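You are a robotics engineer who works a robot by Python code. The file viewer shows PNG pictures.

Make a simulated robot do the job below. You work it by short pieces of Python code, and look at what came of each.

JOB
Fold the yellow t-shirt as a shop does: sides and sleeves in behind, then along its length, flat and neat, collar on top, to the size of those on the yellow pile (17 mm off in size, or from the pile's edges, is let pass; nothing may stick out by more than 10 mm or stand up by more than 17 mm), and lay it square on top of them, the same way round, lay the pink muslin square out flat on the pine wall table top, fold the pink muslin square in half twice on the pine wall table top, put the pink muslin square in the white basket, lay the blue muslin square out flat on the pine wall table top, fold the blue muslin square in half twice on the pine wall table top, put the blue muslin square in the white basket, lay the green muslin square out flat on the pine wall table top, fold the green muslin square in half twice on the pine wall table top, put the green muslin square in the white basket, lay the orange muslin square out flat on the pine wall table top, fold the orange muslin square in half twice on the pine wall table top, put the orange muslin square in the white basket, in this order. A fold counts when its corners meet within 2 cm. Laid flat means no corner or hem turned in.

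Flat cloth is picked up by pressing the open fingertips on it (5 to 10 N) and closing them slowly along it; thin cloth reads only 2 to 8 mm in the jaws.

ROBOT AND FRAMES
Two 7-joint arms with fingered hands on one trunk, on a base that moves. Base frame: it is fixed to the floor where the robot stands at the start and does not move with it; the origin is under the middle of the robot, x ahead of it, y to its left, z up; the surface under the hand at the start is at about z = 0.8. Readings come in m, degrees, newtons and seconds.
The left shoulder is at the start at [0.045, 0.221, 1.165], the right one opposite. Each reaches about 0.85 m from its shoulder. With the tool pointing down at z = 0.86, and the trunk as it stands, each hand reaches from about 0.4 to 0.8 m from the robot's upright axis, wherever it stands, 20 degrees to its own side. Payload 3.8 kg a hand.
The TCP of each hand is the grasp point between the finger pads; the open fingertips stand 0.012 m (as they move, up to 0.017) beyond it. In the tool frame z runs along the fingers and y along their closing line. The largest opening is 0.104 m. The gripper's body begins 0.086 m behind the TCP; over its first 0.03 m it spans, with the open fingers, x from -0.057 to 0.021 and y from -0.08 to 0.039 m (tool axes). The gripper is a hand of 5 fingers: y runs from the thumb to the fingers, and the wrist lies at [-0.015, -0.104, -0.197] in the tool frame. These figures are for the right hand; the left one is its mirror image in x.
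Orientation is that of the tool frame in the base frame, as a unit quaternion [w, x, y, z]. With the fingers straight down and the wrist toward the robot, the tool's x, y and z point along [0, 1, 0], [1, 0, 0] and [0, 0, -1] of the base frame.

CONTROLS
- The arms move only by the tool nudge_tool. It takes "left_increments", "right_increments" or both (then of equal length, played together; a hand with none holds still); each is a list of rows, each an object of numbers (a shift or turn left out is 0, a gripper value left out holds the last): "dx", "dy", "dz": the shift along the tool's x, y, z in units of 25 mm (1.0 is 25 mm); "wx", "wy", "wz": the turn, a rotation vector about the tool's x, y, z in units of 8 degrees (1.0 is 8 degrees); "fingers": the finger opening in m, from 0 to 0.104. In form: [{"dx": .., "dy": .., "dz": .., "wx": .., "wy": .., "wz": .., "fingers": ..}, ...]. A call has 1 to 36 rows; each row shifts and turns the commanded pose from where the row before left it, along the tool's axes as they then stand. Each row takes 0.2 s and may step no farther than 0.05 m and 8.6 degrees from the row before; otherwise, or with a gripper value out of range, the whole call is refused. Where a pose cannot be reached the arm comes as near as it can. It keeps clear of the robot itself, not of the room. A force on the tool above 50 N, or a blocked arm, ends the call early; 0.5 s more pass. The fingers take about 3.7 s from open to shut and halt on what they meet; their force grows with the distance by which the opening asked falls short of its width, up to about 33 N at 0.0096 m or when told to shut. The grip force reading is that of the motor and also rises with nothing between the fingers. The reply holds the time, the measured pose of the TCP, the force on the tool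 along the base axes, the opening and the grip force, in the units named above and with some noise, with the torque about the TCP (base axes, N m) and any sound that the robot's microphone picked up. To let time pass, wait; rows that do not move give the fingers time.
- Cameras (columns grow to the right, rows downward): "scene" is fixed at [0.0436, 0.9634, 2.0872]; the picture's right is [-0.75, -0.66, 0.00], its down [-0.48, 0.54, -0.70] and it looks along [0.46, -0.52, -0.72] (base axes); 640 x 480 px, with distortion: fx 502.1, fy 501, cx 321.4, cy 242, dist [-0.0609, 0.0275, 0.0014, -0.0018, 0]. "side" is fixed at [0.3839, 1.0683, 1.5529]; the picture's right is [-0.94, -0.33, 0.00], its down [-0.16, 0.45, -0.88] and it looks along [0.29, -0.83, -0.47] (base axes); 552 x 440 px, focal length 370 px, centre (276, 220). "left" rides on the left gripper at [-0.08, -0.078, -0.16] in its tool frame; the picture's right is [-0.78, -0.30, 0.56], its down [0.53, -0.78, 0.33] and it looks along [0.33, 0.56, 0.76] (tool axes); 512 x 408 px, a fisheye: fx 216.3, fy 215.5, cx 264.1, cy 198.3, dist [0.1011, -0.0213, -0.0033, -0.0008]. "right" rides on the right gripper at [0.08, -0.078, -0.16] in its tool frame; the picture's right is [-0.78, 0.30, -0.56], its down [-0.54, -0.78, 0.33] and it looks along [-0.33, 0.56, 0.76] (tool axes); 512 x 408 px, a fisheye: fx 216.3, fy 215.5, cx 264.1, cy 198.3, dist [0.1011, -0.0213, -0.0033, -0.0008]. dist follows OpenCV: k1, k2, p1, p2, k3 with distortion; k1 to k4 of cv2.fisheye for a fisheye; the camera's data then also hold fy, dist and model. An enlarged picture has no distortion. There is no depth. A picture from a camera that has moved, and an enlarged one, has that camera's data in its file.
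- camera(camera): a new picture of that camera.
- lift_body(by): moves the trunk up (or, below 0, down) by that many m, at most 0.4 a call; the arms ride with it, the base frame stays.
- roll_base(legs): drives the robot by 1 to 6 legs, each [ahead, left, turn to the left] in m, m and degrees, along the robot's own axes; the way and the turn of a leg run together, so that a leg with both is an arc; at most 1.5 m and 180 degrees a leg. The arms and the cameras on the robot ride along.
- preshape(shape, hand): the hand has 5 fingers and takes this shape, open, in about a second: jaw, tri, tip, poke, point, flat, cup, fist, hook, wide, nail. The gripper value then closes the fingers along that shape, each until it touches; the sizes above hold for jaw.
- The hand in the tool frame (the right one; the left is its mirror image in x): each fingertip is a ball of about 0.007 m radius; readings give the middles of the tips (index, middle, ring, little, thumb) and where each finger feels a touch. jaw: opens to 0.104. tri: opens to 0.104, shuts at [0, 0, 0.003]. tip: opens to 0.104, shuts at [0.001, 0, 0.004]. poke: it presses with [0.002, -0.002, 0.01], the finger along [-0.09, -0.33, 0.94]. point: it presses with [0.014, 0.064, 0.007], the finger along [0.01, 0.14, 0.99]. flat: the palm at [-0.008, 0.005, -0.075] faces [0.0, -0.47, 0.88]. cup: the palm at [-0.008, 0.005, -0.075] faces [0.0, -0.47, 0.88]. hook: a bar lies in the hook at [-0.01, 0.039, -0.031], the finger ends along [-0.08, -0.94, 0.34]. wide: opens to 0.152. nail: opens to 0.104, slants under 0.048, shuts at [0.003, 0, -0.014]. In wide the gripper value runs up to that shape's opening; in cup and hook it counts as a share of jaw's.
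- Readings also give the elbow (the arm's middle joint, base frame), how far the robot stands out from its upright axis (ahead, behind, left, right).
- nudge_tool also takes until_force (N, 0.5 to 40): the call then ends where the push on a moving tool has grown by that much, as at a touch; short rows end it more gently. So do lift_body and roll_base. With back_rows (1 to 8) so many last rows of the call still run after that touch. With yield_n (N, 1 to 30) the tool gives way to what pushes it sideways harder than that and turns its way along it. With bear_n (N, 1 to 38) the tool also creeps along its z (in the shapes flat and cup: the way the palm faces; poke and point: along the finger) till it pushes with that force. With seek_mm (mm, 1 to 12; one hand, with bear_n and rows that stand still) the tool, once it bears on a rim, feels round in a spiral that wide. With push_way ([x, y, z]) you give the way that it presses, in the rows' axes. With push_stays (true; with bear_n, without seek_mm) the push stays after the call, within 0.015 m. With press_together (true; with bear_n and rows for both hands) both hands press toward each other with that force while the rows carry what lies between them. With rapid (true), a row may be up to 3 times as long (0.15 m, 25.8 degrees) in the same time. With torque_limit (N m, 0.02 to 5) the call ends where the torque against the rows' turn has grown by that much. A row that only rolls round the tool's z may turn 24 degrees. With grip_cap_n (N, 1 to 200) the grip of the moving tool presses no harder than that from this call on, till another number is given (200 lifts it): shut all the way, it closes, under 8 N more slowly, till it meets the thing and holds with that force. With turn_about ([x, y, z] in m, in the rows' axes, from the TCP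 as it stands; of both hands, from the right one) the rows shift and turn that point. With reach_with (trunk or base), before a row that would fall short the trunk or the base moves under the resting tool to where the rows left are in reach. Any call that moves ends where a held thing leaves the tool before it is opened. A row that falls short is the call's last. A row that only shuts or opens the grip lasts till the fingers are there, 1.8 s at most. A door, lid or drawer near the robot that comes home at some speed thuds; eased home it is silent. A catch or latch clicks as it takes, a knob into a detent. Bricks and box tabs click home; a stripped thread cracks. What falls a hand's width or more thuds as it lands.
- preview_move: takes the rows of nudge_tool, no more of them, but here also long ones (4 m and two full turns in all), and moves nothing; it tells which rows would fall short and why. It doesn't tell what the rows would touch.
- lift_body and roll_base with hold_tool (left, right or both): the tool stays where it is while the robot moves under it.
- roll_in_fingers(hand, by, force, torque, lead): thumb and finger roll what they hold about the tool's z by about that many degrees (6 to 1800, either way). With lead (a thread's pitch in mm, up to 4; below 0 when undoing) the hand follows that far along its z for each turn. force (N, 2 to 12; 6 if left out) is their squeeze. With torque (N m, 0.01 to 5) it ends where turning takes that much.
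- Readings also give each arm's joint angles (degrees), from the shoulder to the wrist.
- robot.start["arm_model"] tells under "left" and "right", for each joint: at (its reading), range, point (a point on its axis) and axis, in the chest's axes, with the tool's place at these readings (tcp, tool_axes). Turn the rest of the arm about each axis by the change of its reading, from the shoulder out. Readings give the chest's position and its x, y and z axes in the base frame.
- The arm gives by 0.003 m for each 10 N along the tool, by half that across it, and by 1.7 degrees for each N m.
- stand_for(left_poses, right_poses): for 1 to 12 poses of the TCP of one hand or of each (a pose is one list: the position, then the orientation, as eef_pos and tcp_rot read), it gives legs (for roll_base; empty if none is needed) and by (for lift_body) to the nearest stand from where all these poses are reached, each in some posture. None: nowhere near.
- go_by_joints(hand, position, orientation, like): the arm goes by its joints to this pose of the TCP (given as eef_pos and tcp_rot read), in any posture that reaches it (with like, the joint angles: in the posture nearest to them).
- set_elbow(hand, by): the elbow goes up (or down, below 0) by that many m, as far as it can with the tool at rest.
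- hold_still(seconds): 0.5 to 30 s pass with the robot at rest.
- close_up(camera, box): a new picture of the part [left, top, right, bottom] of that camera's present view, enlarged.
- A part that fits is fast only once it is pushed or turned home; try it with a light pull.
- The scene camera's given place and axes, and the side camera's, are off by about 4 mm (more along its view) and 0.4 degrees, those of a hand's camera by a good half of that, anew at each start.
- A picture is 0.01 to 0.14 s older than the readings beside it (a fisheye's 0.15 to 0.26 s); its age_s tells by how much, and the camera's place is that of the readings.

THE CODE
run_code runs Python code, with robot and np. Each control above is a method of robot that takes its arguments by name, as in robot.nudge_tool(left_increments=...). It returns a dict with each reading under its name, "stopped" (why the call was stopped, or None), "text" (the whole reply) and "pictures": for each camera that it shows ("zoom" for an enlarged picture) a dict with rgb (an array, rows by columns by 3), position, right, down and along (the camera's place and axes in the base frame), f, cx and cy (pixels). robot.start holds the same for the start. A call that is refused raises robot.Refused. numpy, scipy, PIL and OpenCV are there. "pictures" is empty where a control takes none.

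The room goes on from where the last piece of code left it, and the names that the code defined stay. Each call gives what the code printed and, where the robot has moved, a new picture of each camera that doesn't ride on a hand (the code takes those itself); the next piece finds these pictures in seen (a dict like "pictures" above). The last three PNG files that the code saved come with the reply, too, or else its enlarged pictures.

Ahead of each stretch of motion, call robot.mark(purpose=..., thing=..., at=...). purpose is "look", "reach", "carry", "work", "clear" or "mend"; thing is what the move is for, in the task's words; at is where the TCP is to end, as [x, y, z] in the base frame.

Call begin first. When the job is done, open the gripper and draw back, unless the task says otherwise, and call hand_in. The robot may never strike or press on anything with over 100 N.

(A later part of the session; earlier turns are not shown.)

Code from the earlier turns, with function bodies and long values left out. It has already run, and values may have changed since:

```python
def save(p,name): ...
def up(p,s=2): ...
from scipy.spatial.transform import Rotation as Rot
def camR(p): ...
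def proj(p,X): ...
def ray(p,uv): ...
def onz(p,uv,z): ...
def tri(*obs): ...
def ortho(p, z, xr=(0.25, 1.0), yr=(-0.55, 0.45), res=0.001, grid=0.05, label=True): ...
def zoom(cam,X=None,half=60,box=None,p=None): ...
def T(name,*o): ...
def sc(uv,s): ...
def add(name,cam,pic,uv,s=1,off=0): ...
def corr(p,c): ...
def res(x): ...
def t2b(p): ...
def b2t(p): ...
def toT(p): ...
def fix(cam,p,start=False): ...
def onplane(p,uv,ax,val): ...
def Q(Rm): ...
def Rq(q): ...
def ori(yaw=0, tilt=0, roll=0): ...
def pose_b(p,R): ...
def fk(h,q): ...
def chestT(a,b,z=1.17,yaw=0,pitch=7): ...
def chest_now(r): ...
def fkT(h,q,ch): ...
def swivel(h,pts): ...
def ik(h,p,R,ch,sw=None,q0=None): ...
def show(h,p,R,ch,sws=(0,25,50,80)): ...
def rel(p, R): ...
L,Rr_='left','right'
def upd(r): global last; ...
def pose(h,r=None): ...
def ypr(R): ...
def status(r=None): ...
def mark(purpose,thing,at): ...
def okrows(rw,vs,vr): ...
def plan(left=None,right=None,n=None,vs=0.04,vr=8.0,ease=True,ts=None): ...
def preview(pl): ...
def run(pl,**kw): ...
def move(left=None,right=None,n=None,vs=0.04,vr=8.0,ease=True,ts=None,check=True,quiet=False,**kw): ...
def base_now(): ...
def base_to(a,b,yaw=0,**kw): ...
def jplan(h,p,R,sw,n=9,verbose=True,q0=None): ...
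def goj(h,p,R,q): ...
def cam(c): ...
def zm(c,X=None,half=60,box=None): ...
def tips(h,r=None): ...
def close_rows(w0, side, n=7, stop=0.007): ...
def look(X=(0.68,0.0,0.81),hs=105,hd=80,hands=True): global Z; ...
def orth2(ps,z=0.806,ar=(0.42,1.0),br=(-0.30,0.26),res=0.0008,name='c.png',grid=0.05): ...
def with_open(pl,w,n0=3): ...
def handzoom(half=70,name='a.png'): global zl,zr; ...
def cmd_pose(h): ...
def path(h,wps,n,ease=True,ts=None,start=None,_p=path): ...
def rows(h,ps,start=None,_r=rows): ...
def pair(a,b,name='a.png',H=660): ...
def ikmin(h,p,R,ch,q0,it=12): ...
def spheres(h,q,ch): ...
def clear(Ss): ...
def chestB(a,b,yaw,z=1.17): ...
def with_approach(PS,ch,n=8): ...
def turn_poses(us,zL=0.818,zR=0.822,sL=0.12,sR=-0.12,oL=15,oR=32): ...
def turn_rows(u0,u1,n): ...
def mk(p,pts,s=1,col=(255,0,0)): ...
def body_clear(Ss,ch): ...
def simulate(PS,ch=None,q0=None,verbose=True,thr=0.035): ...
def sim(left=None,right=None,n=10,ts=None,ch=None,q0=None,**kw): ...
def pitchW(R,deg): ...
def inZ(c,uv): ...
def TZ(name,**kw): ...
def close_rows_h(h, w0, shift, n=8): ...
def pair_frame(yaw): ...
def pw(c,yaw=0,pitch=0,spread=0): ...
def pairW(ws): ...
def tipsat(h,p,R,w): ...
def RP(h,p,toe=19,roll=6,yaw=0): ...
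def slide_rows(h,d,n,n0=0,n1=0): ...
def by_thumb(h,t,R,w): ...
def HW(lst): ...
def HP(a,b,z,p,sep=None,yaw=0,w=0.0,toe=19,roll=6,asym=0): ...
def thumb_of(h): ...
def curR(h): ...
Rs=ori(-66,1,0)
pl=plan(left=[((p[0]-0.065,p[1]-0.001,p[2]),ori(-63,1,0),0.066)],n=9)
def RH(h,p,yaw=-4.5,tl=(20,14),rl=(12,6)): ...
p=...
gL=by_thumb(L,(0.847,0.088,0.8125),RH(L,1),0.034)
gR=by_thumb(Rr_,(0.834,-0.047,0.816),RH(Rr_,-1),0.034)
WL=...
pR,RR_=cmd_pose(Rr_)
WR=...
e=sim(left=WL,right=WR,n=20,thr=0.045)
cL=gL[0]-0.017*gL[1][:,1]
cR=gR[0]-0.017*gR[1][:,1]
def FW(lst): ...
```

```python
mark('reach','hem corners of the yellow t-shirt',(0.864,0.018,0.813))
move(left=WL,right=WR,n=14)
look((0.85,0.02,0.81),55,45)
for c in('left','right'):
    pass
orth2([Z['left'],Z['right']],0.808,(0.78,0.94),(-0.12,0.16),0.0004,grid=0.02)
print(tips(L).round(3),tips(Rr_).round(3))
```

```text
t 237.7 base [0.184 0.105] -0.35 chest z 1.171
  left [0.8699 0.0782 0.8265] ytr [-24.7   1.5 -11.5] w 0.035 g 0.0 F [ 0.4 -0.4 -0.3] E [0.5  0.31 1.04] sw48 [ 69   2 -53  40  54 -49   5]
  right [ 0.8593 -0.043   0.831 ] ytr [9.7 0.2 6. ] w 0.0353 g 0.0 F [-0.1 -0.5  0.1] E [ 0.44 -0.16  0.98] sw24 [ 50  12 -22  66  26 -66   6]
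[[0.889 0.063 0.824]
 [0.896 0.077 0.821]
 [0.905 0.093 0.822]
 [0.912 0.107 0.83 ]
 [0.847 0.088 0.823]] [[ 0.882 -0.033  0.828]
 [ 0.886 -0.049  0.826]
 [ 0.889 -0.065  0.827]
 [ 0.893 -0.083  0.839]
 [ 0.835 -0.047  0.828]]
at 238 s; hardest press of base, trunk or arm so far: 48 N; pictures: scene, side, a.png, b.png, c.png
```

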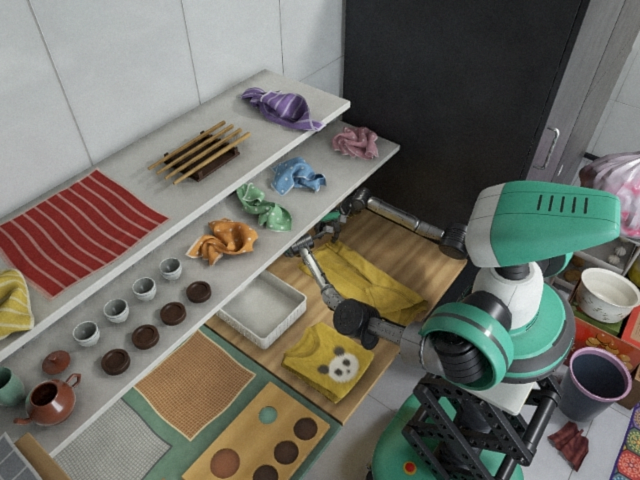

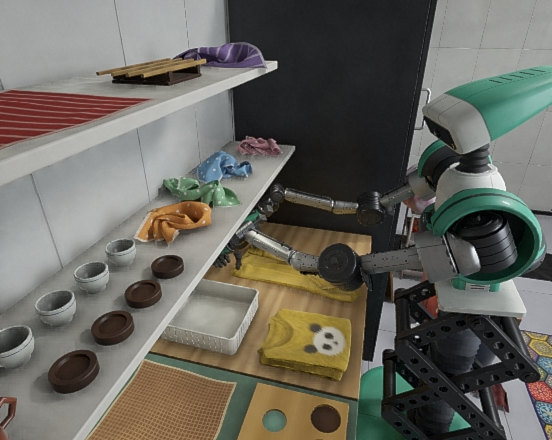

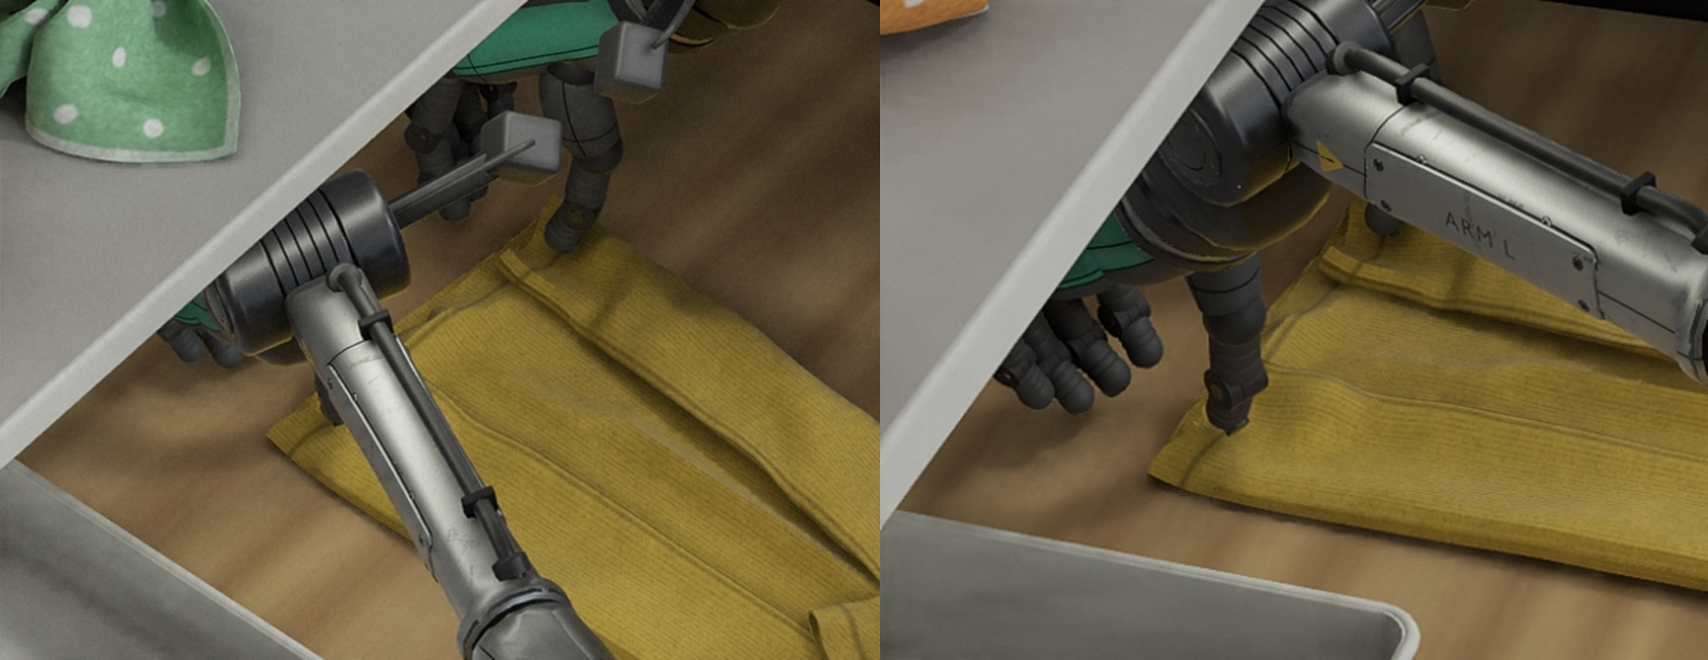

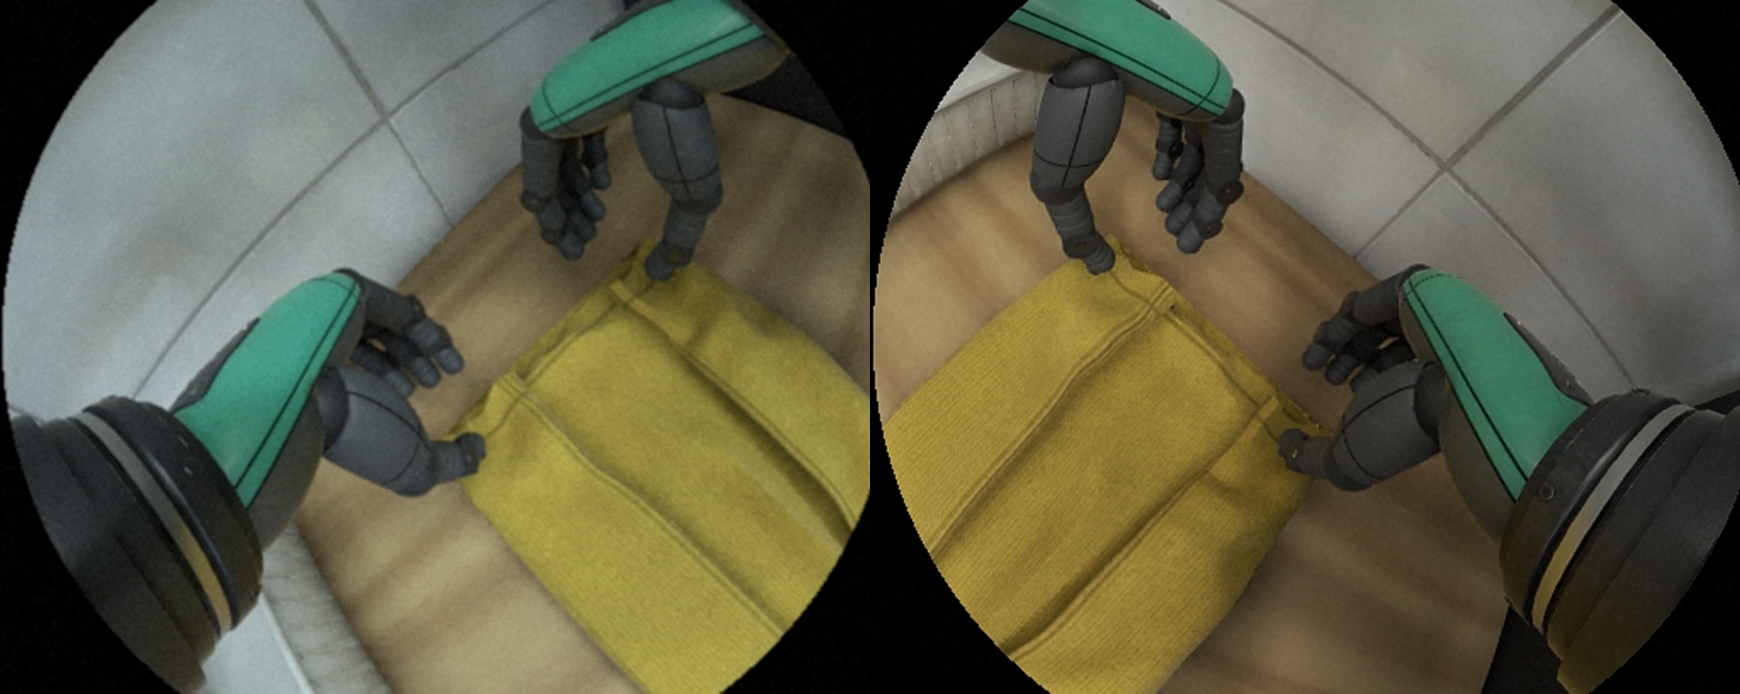

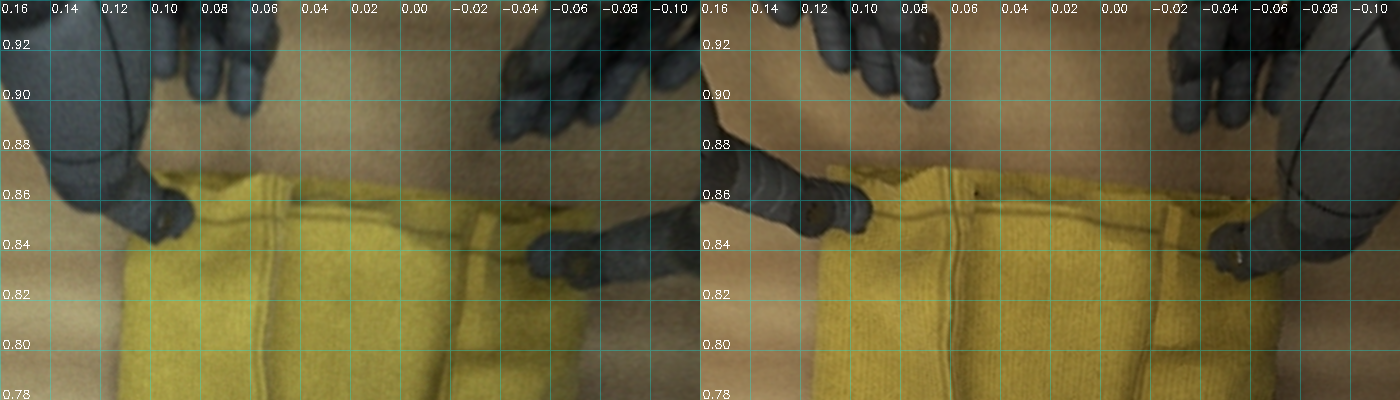

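```python
move(left=[((0.8675,0.0785,0.8145),RH(L,0),0.034)],right=[((0.857,-0.0435,0.8175),RH(Rr_,-1.5),0.034)],n=2,quiet=True)
run({h+'_increments':[{}]*5 for h in(L,Rr_)},bear_n=4.5); status(); print(tips(L).round(4),tips(Rr_).round(4))
run({h+'_increments':close_rows(0.034,-1.3) for h in(L,Rr_)},bear_n=4,grip_cap_n=18); status(); print(tips(L).round(4),tips(Rr_).round(4))
look((0.85,0.02,0.81),55,45)
```

```text
t 239.6 base [0.184 0.105] -0.35 chest z 1.171
  left [0.8666 0.0782 0.8132] ytr [-24.4   0.1 -11.9] w 0.0333 g 0.1 F [0.2 0.3 5.2] E [0.5  0.3  1.05] sw47 [ 69   0 -53  35  55 -48   3]
  right [ 0.8566 -0.0431  0.8152] ytr [ 9.6 -1.3  6.1] w 0.0353 g 0.0 F [-0.1 -0.8  4. ] E [ 0.44 -0.17  0.98] sw26 [ 51  13 -24  63  28 -65   7]
[[0.8858 0.0628 0.8105]
 [0.8924 0.0774 0.8068]
 [0.9018 0.0926 0.8074]
 [0.9087 0.1066 0.816 ]
 [0.8438 0.088  0.8104]] [[ 0.8791 -0.033   0.8113]
 [ 0.8833 -0.0495  0.8092]
 [ 0.8866 -0.0654  0.8105]
 [ 0.8906 -0.0827  0.8221]
 [ 0.8319 -0.0469  0.8131]]
t 242.7 base [0.184 0.105] -0.35 chest z 1.171
  left [0.85   0.0843 0.8137] ytr [-24.6   0.2 -11.9] w 0.0 g 17.8 F [-0.1 -1.5  4.3] E [0.49 0.33 1.03] sw48 [ 65   6 -54  47  52 -51   9]
  right [ 0.8389 -0.046   0.8133] ytr [ 9.6 -1.1  6.1] w 0.008 g 17.8 F [ 0.8 -0.3  3.8] E [ 0.43 -0.18  0.96] sw27 [ 46  15 -24  70  28 -66   9]
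[[0.8529 0.0774 0.8095]
 [0.8576 0.0912 0.8066]
 [0.8618 0.1089 0.8079]
 [0.8703 0.1234 0.8166]
 [0.8445 0.0879 0.8101]] [[ 0.8485 -0.0375  0.8102]
 [ 0.8501 -0.0547  0.809 ]
 [ 0.8489 -0.0727  0.8105]
 [ 0.8543 -0.0867  0.8205]
 [ 0.8373 -0.0454  0.8136]]
at 243 s; hardest press of base, trunk or arm so far: 48 N; pictures: scene, side, a.png, b.png
```

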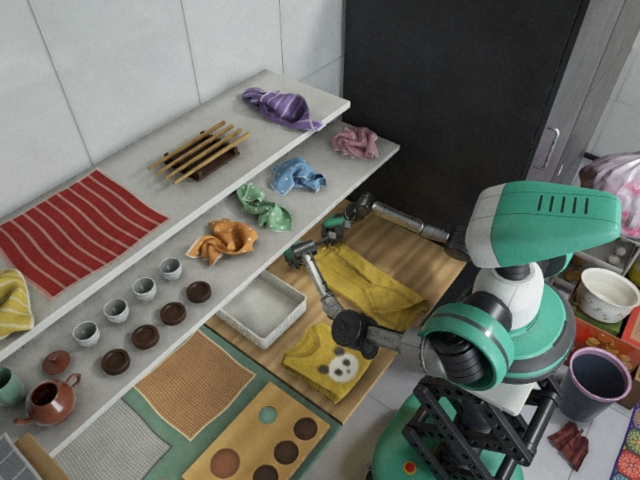

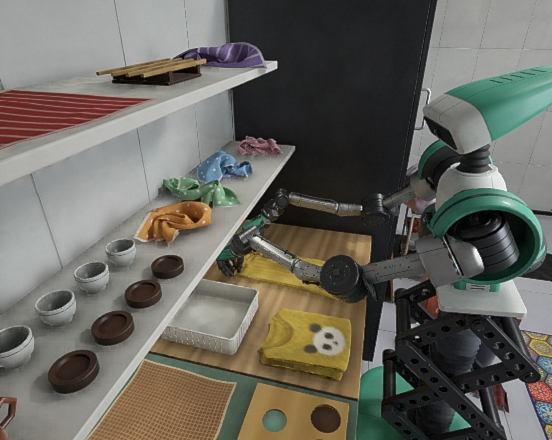

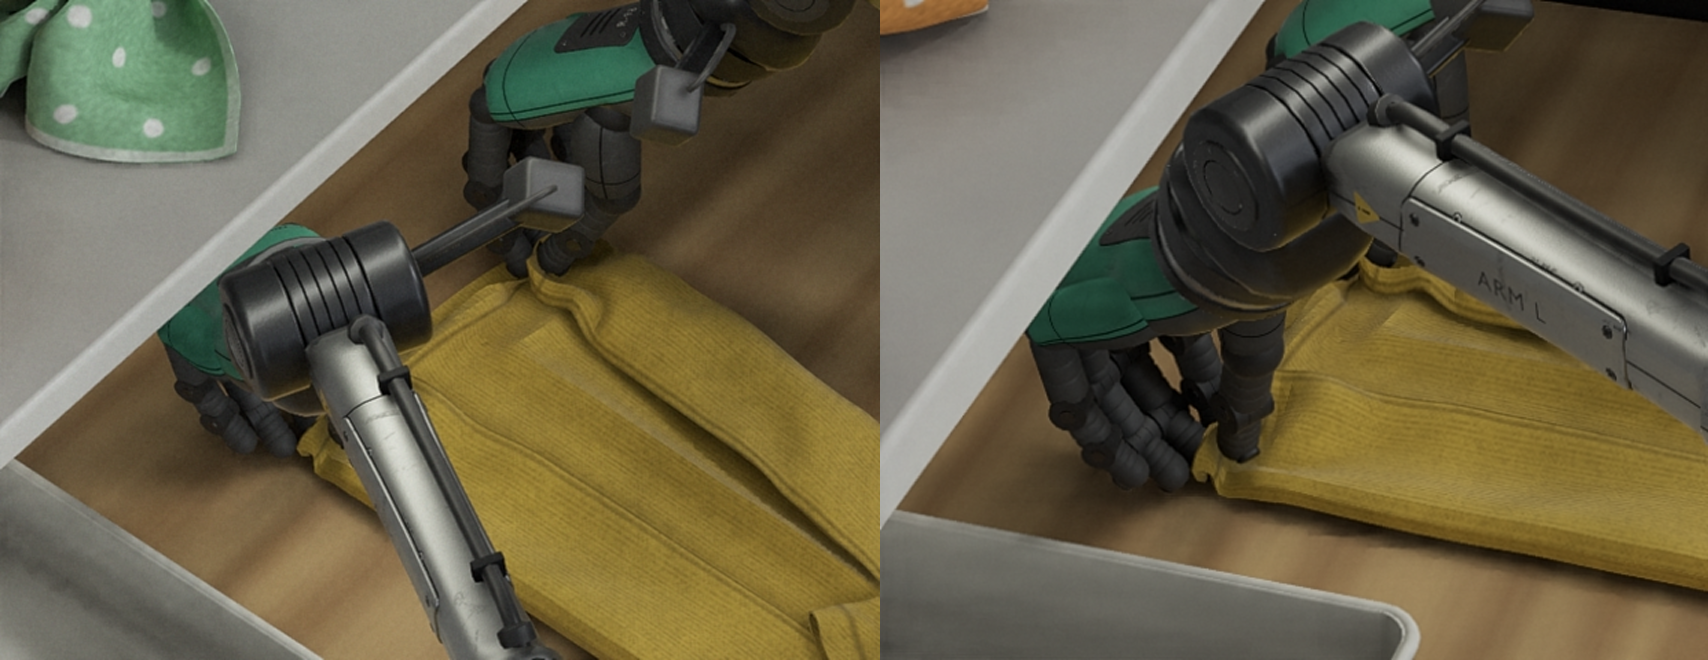

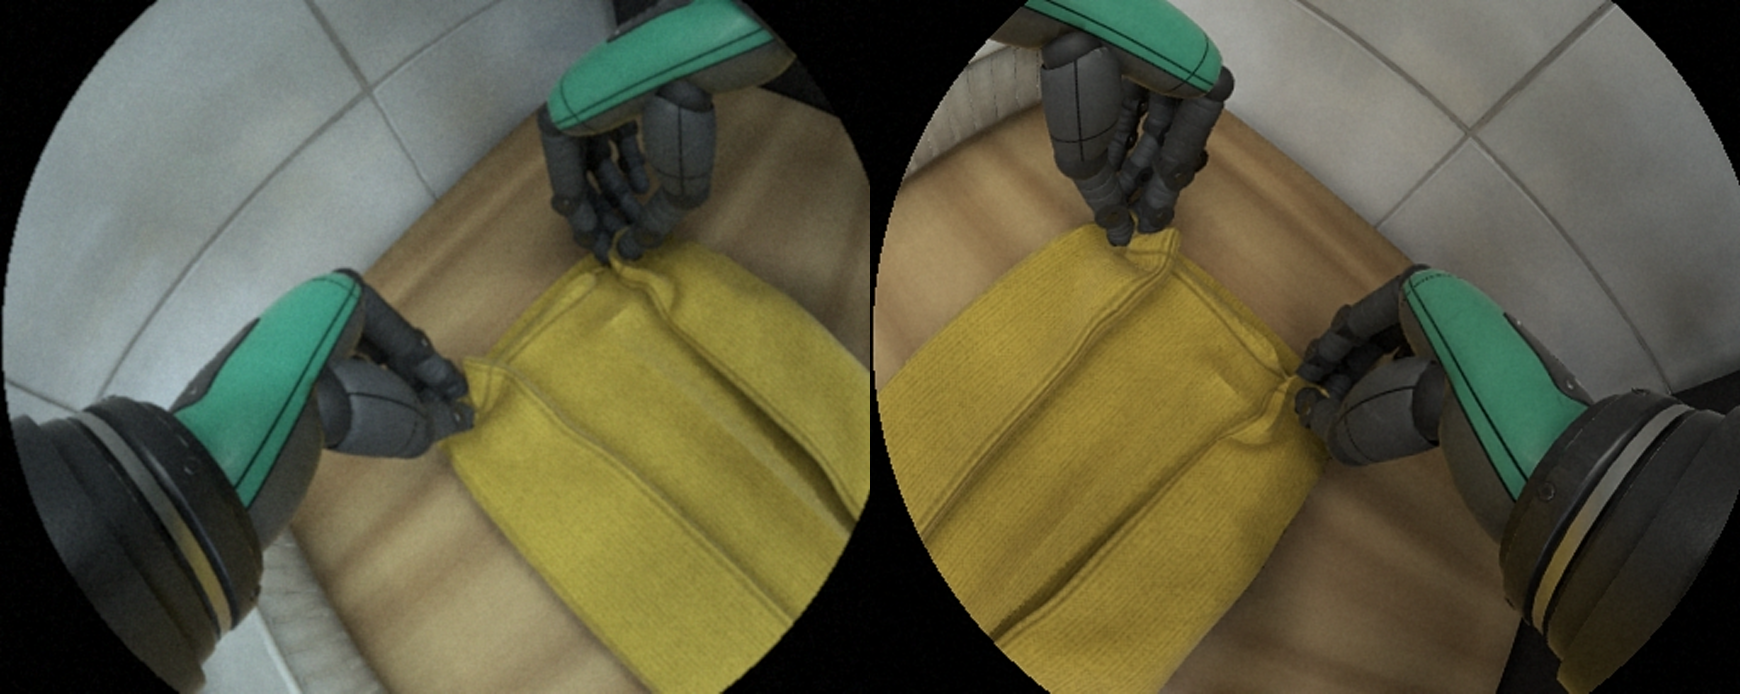

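```python
cL=cmd_pose(L)[0].copy(); cR=cmd_pose(Rr_)[0].copy(); cL[2]=0.8135; cR[2]=0.8165; print(cL,cR)
def FW(lst):
    out=dict(left=[],right=[])
    for da,db,dz,p,s,sp in lst:
        tl=(20+7*s,14-7*s); rl=(12,6-3*s)
        out['left'].append((cL+[da,db+sp/2,dz],RH(L,p,tl=tl,rl=rl),0.0)); out['right'].append((cR+[da,db-sp/2,dz],RH(Rr_,-1+p,tl=tl,rl=rl),0.0))
    return out
A=[(-0.004,0,0.02,5,0.2,0.001),(-0.014,0.001,0.05,12,0.5,0.003)]; B=[(-0.04,0.003,0.095,19,0.85,0.004),(-0.068,0.006,0.13,24,1,0.004)]
e2=sim(**FW(A+B),n=16,thr=0.045)
mark('work','yellow t-shirt: fold it along its length',(0.485,0.05,0.83))
move(**FW(A),n=5)
look((0.82,0.02,0.83),55,45)
```

```text
[0.85   0.0843 0.8135] [ 0.8389 -0.046   0.8165]
err {'left': 0.0002, 'right': 0.0002} arm-arm (0.019, 'cam', 'cam', 15) {('left', 'shelf'): (0.021, 'wrist', 8), ('right', 'fridge'): (0.005, 'elbow', 15), ('right', 'shelf'): (0.034, 'palm', 15)}
   left [ 56.  28. -52.  99.  35. -53.  24.] sw53 E [0.44 0.44 1.  ]
   right [ 29.  22. -22. 115.   6. -71.  27.] sw28 E [ 0.36 -0.21  0.92]
t 244.2 base [0.184 0.105] -0.35 chest z 1.171
  left [0.8368 0.0875 0.8632] ytr [-29.8  10.7  -7. ] w 0.0 g 18.2 F [-0.5 -0.6 -0.3] E [0.47 0.39 1.01] sw50 [ 60  16 -54  71  44 -50  15]
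  right [ 0.8253 -0.0463  0.866 ] ytr [ 6.5 10.6  2.7] w 0.0049 g 17.5 F [ 0.  -0.7 -0.1] E [ 0.4  -0.2   0.94] sw28 [ 38  18 -23  90  18 -66  18]
at 244 s; hardest press of base, trunk or arm so far: 48 N; pictures: scene, side, a.png, b.png
```

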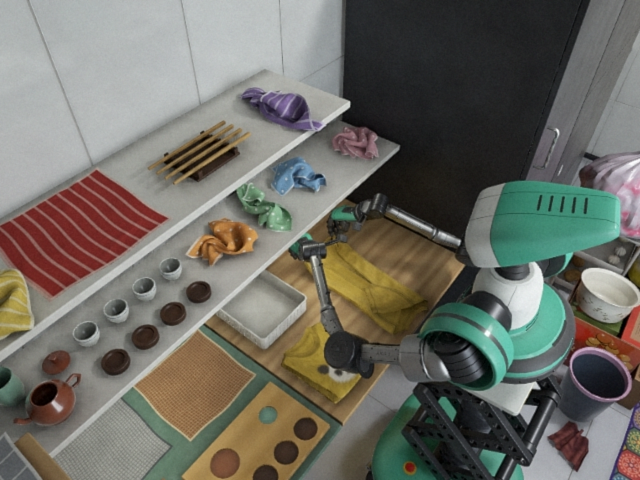

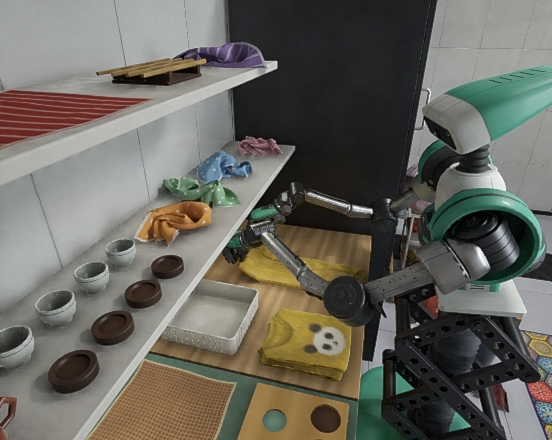

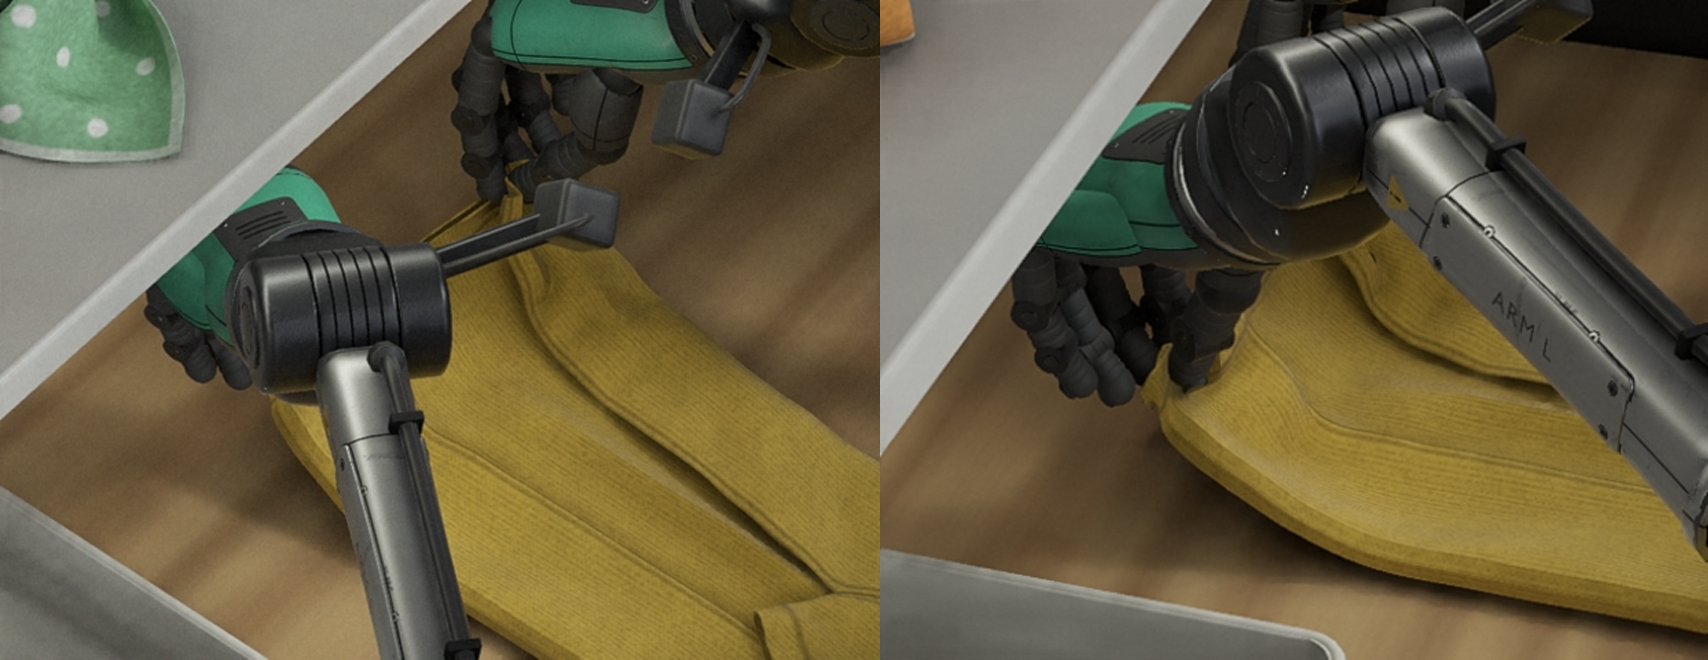

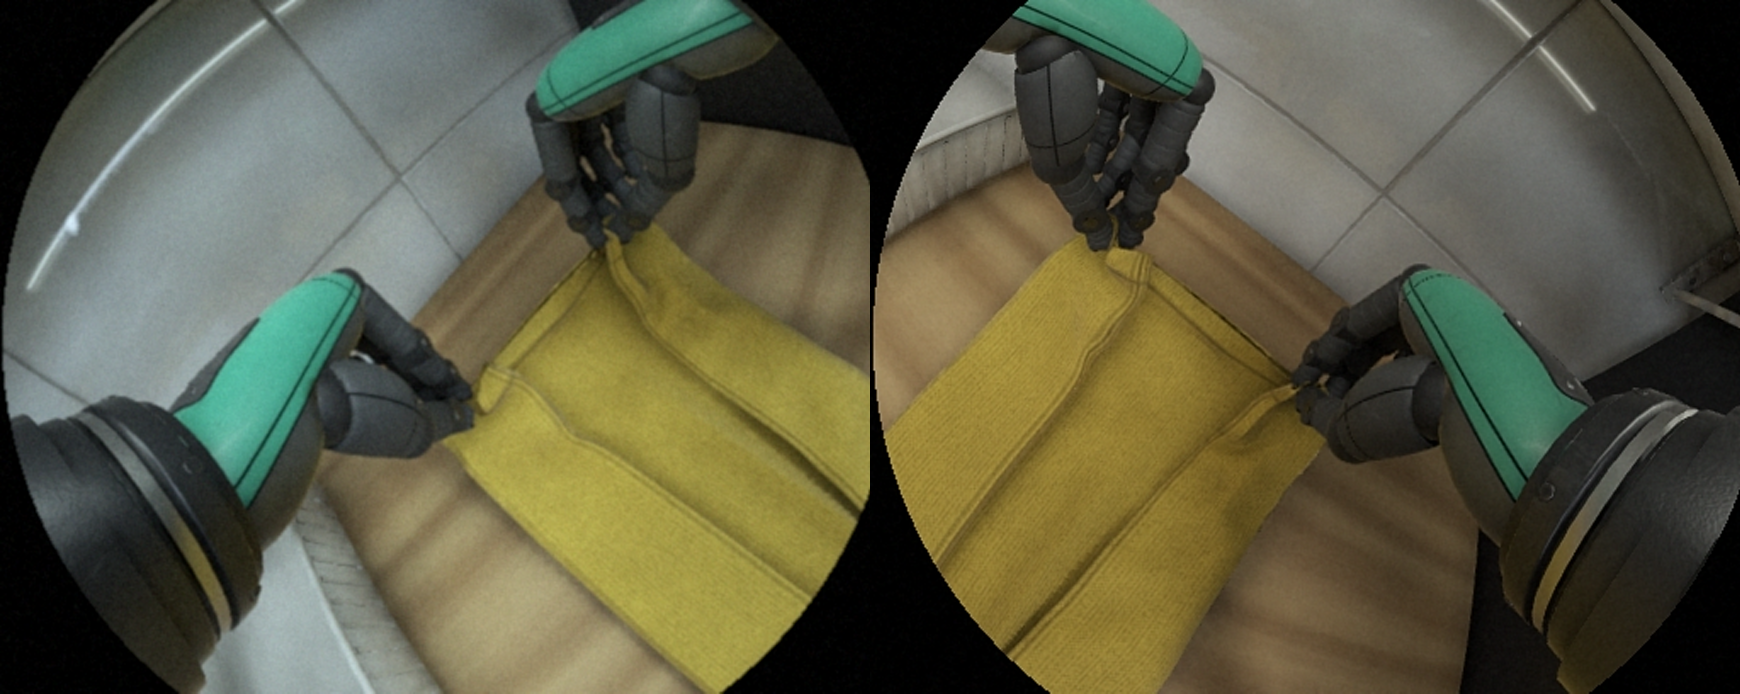

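```python
for c in ((-0.035,0.003,0.105,14,1,0.004),(-0.04,0.008,0.11,16,1.3,0.004),(-0.045,0.012,0.115,16,1.6,0.004)):
    e2=sim(**FW([c]),n=6,thr=0.045)
```

```text
err {'left': 0.0002, 'right': 0.0002} arm-arm (0.019, 'cam', 'cam', 5) {('left', 'shelf'): (-0.005, 'wrist', 5), ('right', 'fridge'): (0.02, 'elbow', 3), ('right', 'shelf'): (0.032, 'flange', 5)}
   left [ 62.  21. -53.  82.  46. -56.  16.] sw51 E [0.47 0.41 1.02]
   right [ 38.  19. -22. 101.  13. -75.  24.] sw28 E [ 0.39 -0.2   0.94]
err {'left': 0, 'right': 0} arm-arm (0.017, 'cam', 'cam', 5) {('left', 'shelf'): (-0.001, 'wrist', 5), ('right', 'fridge'): (0.022, 'elbow', 1), ('right', 'shelf'): (0.034, 'flange', 5)}
   left [ 61.  23. -52.  85.  47. -55.  14.] sw52 E [0.47 0.42 1.02]
   right [ 37.  18. -23. 104.   8. -75.  27.] sw27 E [ 0.39 -0.2   0.94]
err {'left': 0, 'right': 0} arm-arm (0.015, 'cam', 'cam', 5) {('left', 'shelf'): (-0.002, 'wrist', 4), ('right', 'fridge'): (0.023, 'elbow', 0), ('right', 'shelf'): (0.032, 'flange', 5)}
   left [ 61.  24. -52.  86.  49. -56.  12.] sw53 E [0.47 0.42 1.02]
   right [ 37.  17. -24. 105.   5. -78.  29.] sw27 E [ 0.39 -0.19  0.94]
at 244 s; hardest press of base, trunk or arm so far: 48 N; pictures: none, as the robot has not moved
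```

```python
def FW(lst):
    out=dict(left=[],right=[])
    for da,db,dz,p,s,sp,dp in lst:
        tl=(20+7*s,14-7*s); rl=(12,6-3*s)
        out['left'].append((cL+[da,db+sp/2,dz],RH(L,p+dp,tl=tl,rl=rl),0.0)); out['right'].append((cR+[da,db-sp/2,dz],RH(Rr_,-1+p,tl=tl,rl=rl),0.0))
    return out
Wb=FW([(-0.026,0.005,0.08,15,1.0,0.004,8),(-0.045,0.012,0.113,17,1.4,0.004,12)])
e2=sim(**Wb,n=8,thr=0.045)
assert min(v[0] for k,v in e2[2].items() if k[1] in('shelf','fridge'))>0.015 and e2[1][0]>0.008
move(**Wb,n=5)
base_to(-0.055,0.125,0)
look((0.58,0.04,0.85),85,70)
orth2([Z['scene'],Z['side']],0.806,(0.40,0.76),(-0.13,0.20),0.0005)
```

```text
err {'left': 0, 'right': 0.0002} arm-arm (0.02, 'cam', 'cam', 1) {('left', 'shelf'): (0.031, 'wrist', 0), ('right', 'fridge'): (0.023, 'elbow', 0), ('right', 'shelf'): (0.036, 'flange', 7)}
   left [ 55.  28. -53.  95.  34. -45.  18.] sw53 E [0.44 0.44 1.  ]
   right [ 36.  18. -24. 105.   6. -76.  28.] sw27 E [ 0.39 -0.19  0.93]
t 245.9 base [0.184 0.105] -0.35 chest z 1.171
  left [0.8046 0.0982 0.9278] ytr [-36.   25.1   3. ] w 0.0 g 18.1 F [-0.8 -0.2 -0.1] E [0.44 0.44 1.  ] sw52 [ 54  27 -52  95  33 -45  18]
  right [ 0.7939 -0.0355  0.9298] ytr [-0.1 16.1  0.8] w 0.0021 g 18.5 F [-0.  -0.5  0.1] E [ 0.39 -0.19  0.93] sw27 [ 36  18 -24 106   6 -76  28]
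t 248.3 base [-0.053  0.13 ] 0.15 chest z 1.171
  left [0.565  0.1214 0.9278] ytr [-35.7  25.    3.4] w 0.0 g 17.7 F [-0.8 -0.4  0.1] E [0.2  0.46 1.  ] sw52 [ 54  27 -52  95  33 -46  18]
  right [ 0.5557 -0.0123  0.9299] ytr [ 0.4 16.1  0.7] w 0.0018 g 18.5 F [-0.1 -0.4  0. ] E [ 0.15 -0.17  0.93] sw27 [ 36  18 -24 106   6 -76  28]
at 248 s; hardest press of base, trunk or arm so far: 48 N; pictures: scene, side, a.png, b.png, c.png
```

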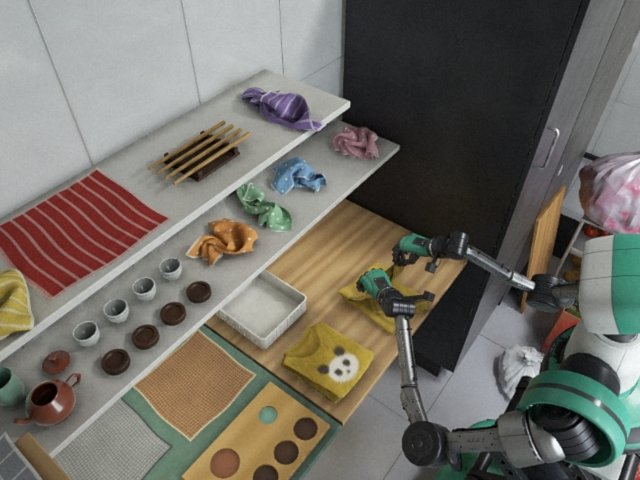

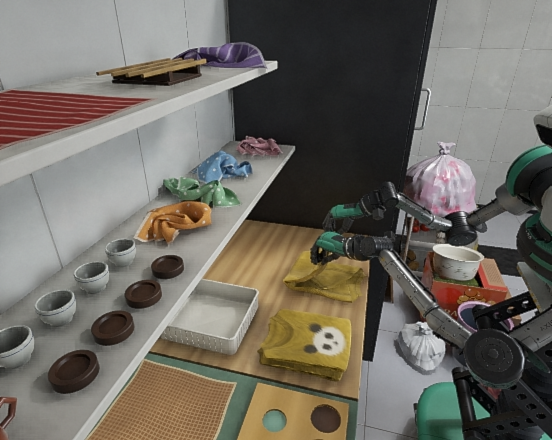

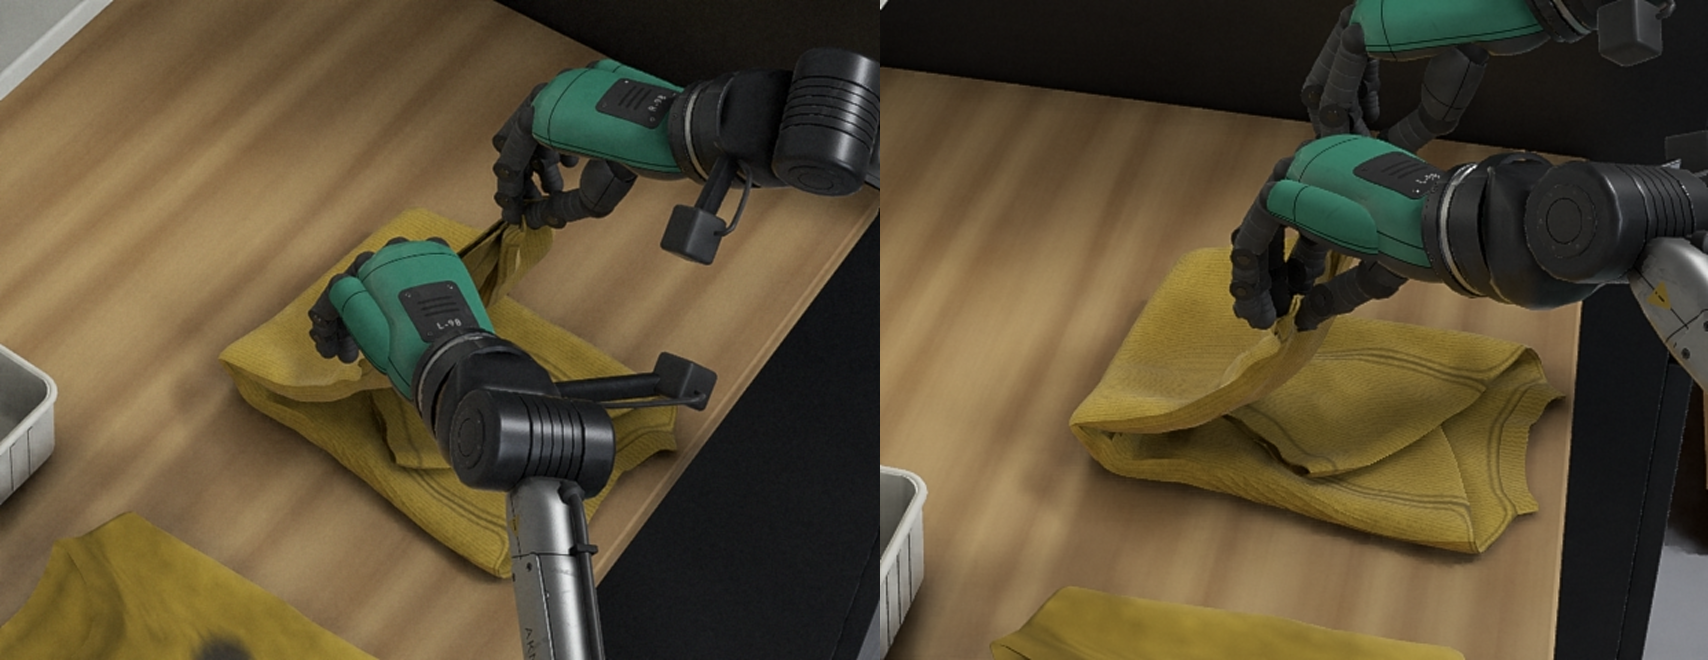

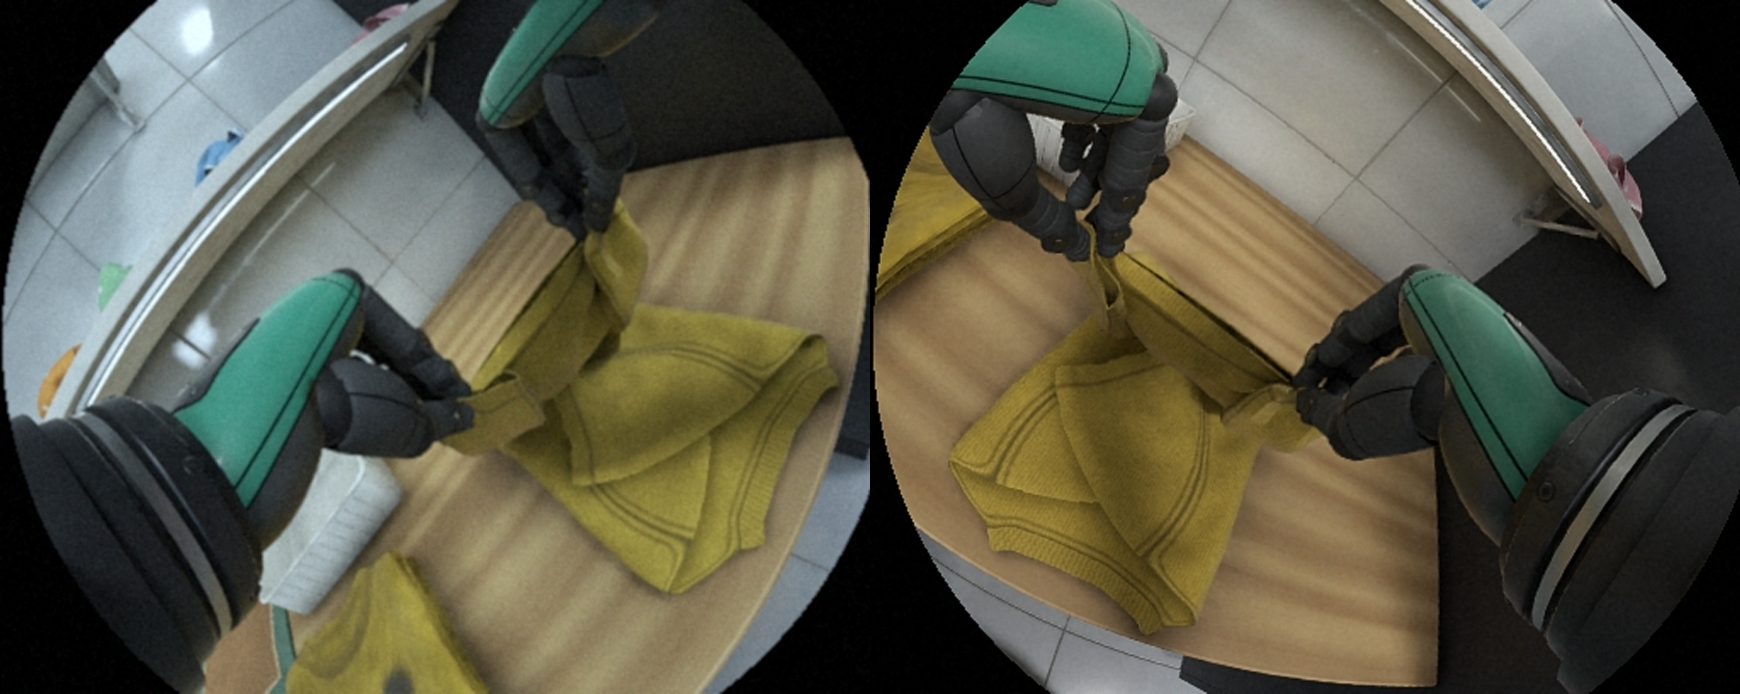

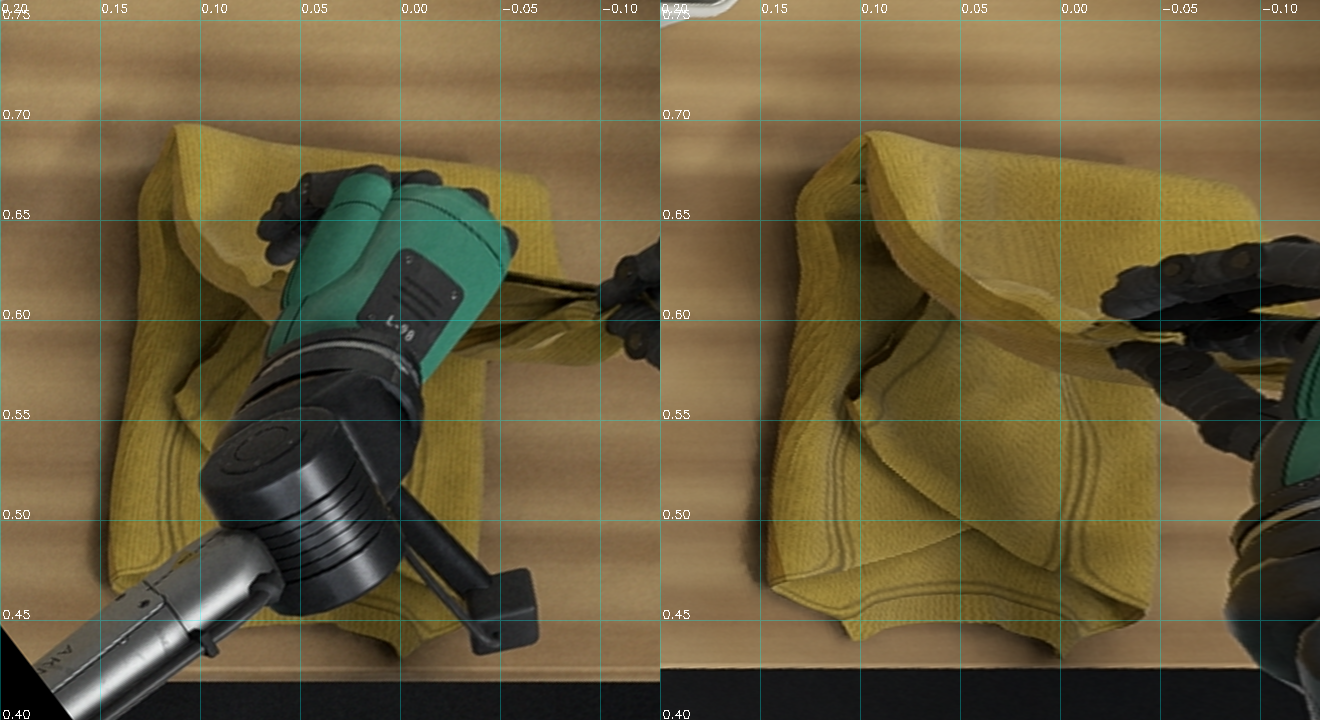

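```python
def RS(h,p,yaw=-4.5,toe=19,roll=7): return RP(h,p,toe,roll,yaw)
WL=[((0.522,0.123,0.908),RH(L,33,tl=(26,8),rl=(10,3)),0),((0.490,0.123,0.865),RH(L,38,tl=(21,15),rl=(8,6)),0),((0.478,0.1225,0.830),RS(L,40),0)]
WR=[((0.512,-0.011,0.911),RH(Rr_,26,tl=(26,11),rl=(10,4)),0),((0.480,-0.011,0.868),RH(Rr_,36,tl=(21,17),rl=(8,6)),0),((0.468,-0.0115,0.833),RS(Rr_,40),0)]
e=sim(left=WL,right=WR,n=12); assert e[1][0]>0.008
move(left=WL,right=WR,n=10)
look((0.54,0.05,0.82),80,65)
orth2([Z['scene'],Z['side']],0.815,(0.40,0.72),(-0.13,0.20),0.0005)
```

```text
err {'left': 0, 'right': 0} arm-arm (0.022, 'cam', 'cam', 11) {}
   left [ 20.  24. -46. 108. -23. -36.  44.] sw33 E [0.07 0.45 0.9 ]
   right [ -0.  29. -21. 118. -13. -30.  31.] sw32 E [-0.02 -0.22  0.9 ]
t 250.7 base [-0.052  0.13 ] 0.15 chest z 1.171
  left [0.479  0.1217 0.8296] ytr [-23.7  37.6   6.4] w 0.0 g 17.8 F [-0.8 -0.1  0.3] E [0.07 0.45 0.9 ] sw32 [ 20  24 -46 108 -23 -36  44]
  right [ 0.4691 -0.0112  0.8325] ytr [14.7 37.8 -6.5] w 0.0003 g 18.1 F [-0.1 -0.5  0.3] E [-0.02 -0.22  0.9 ] sw31 [  0  28 -21 118 -12 -29  30]
at 251 s; hardest press of base, trunk or arm so far: 48 N; pictures: scene, side, a.png, b.png, c.png
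```

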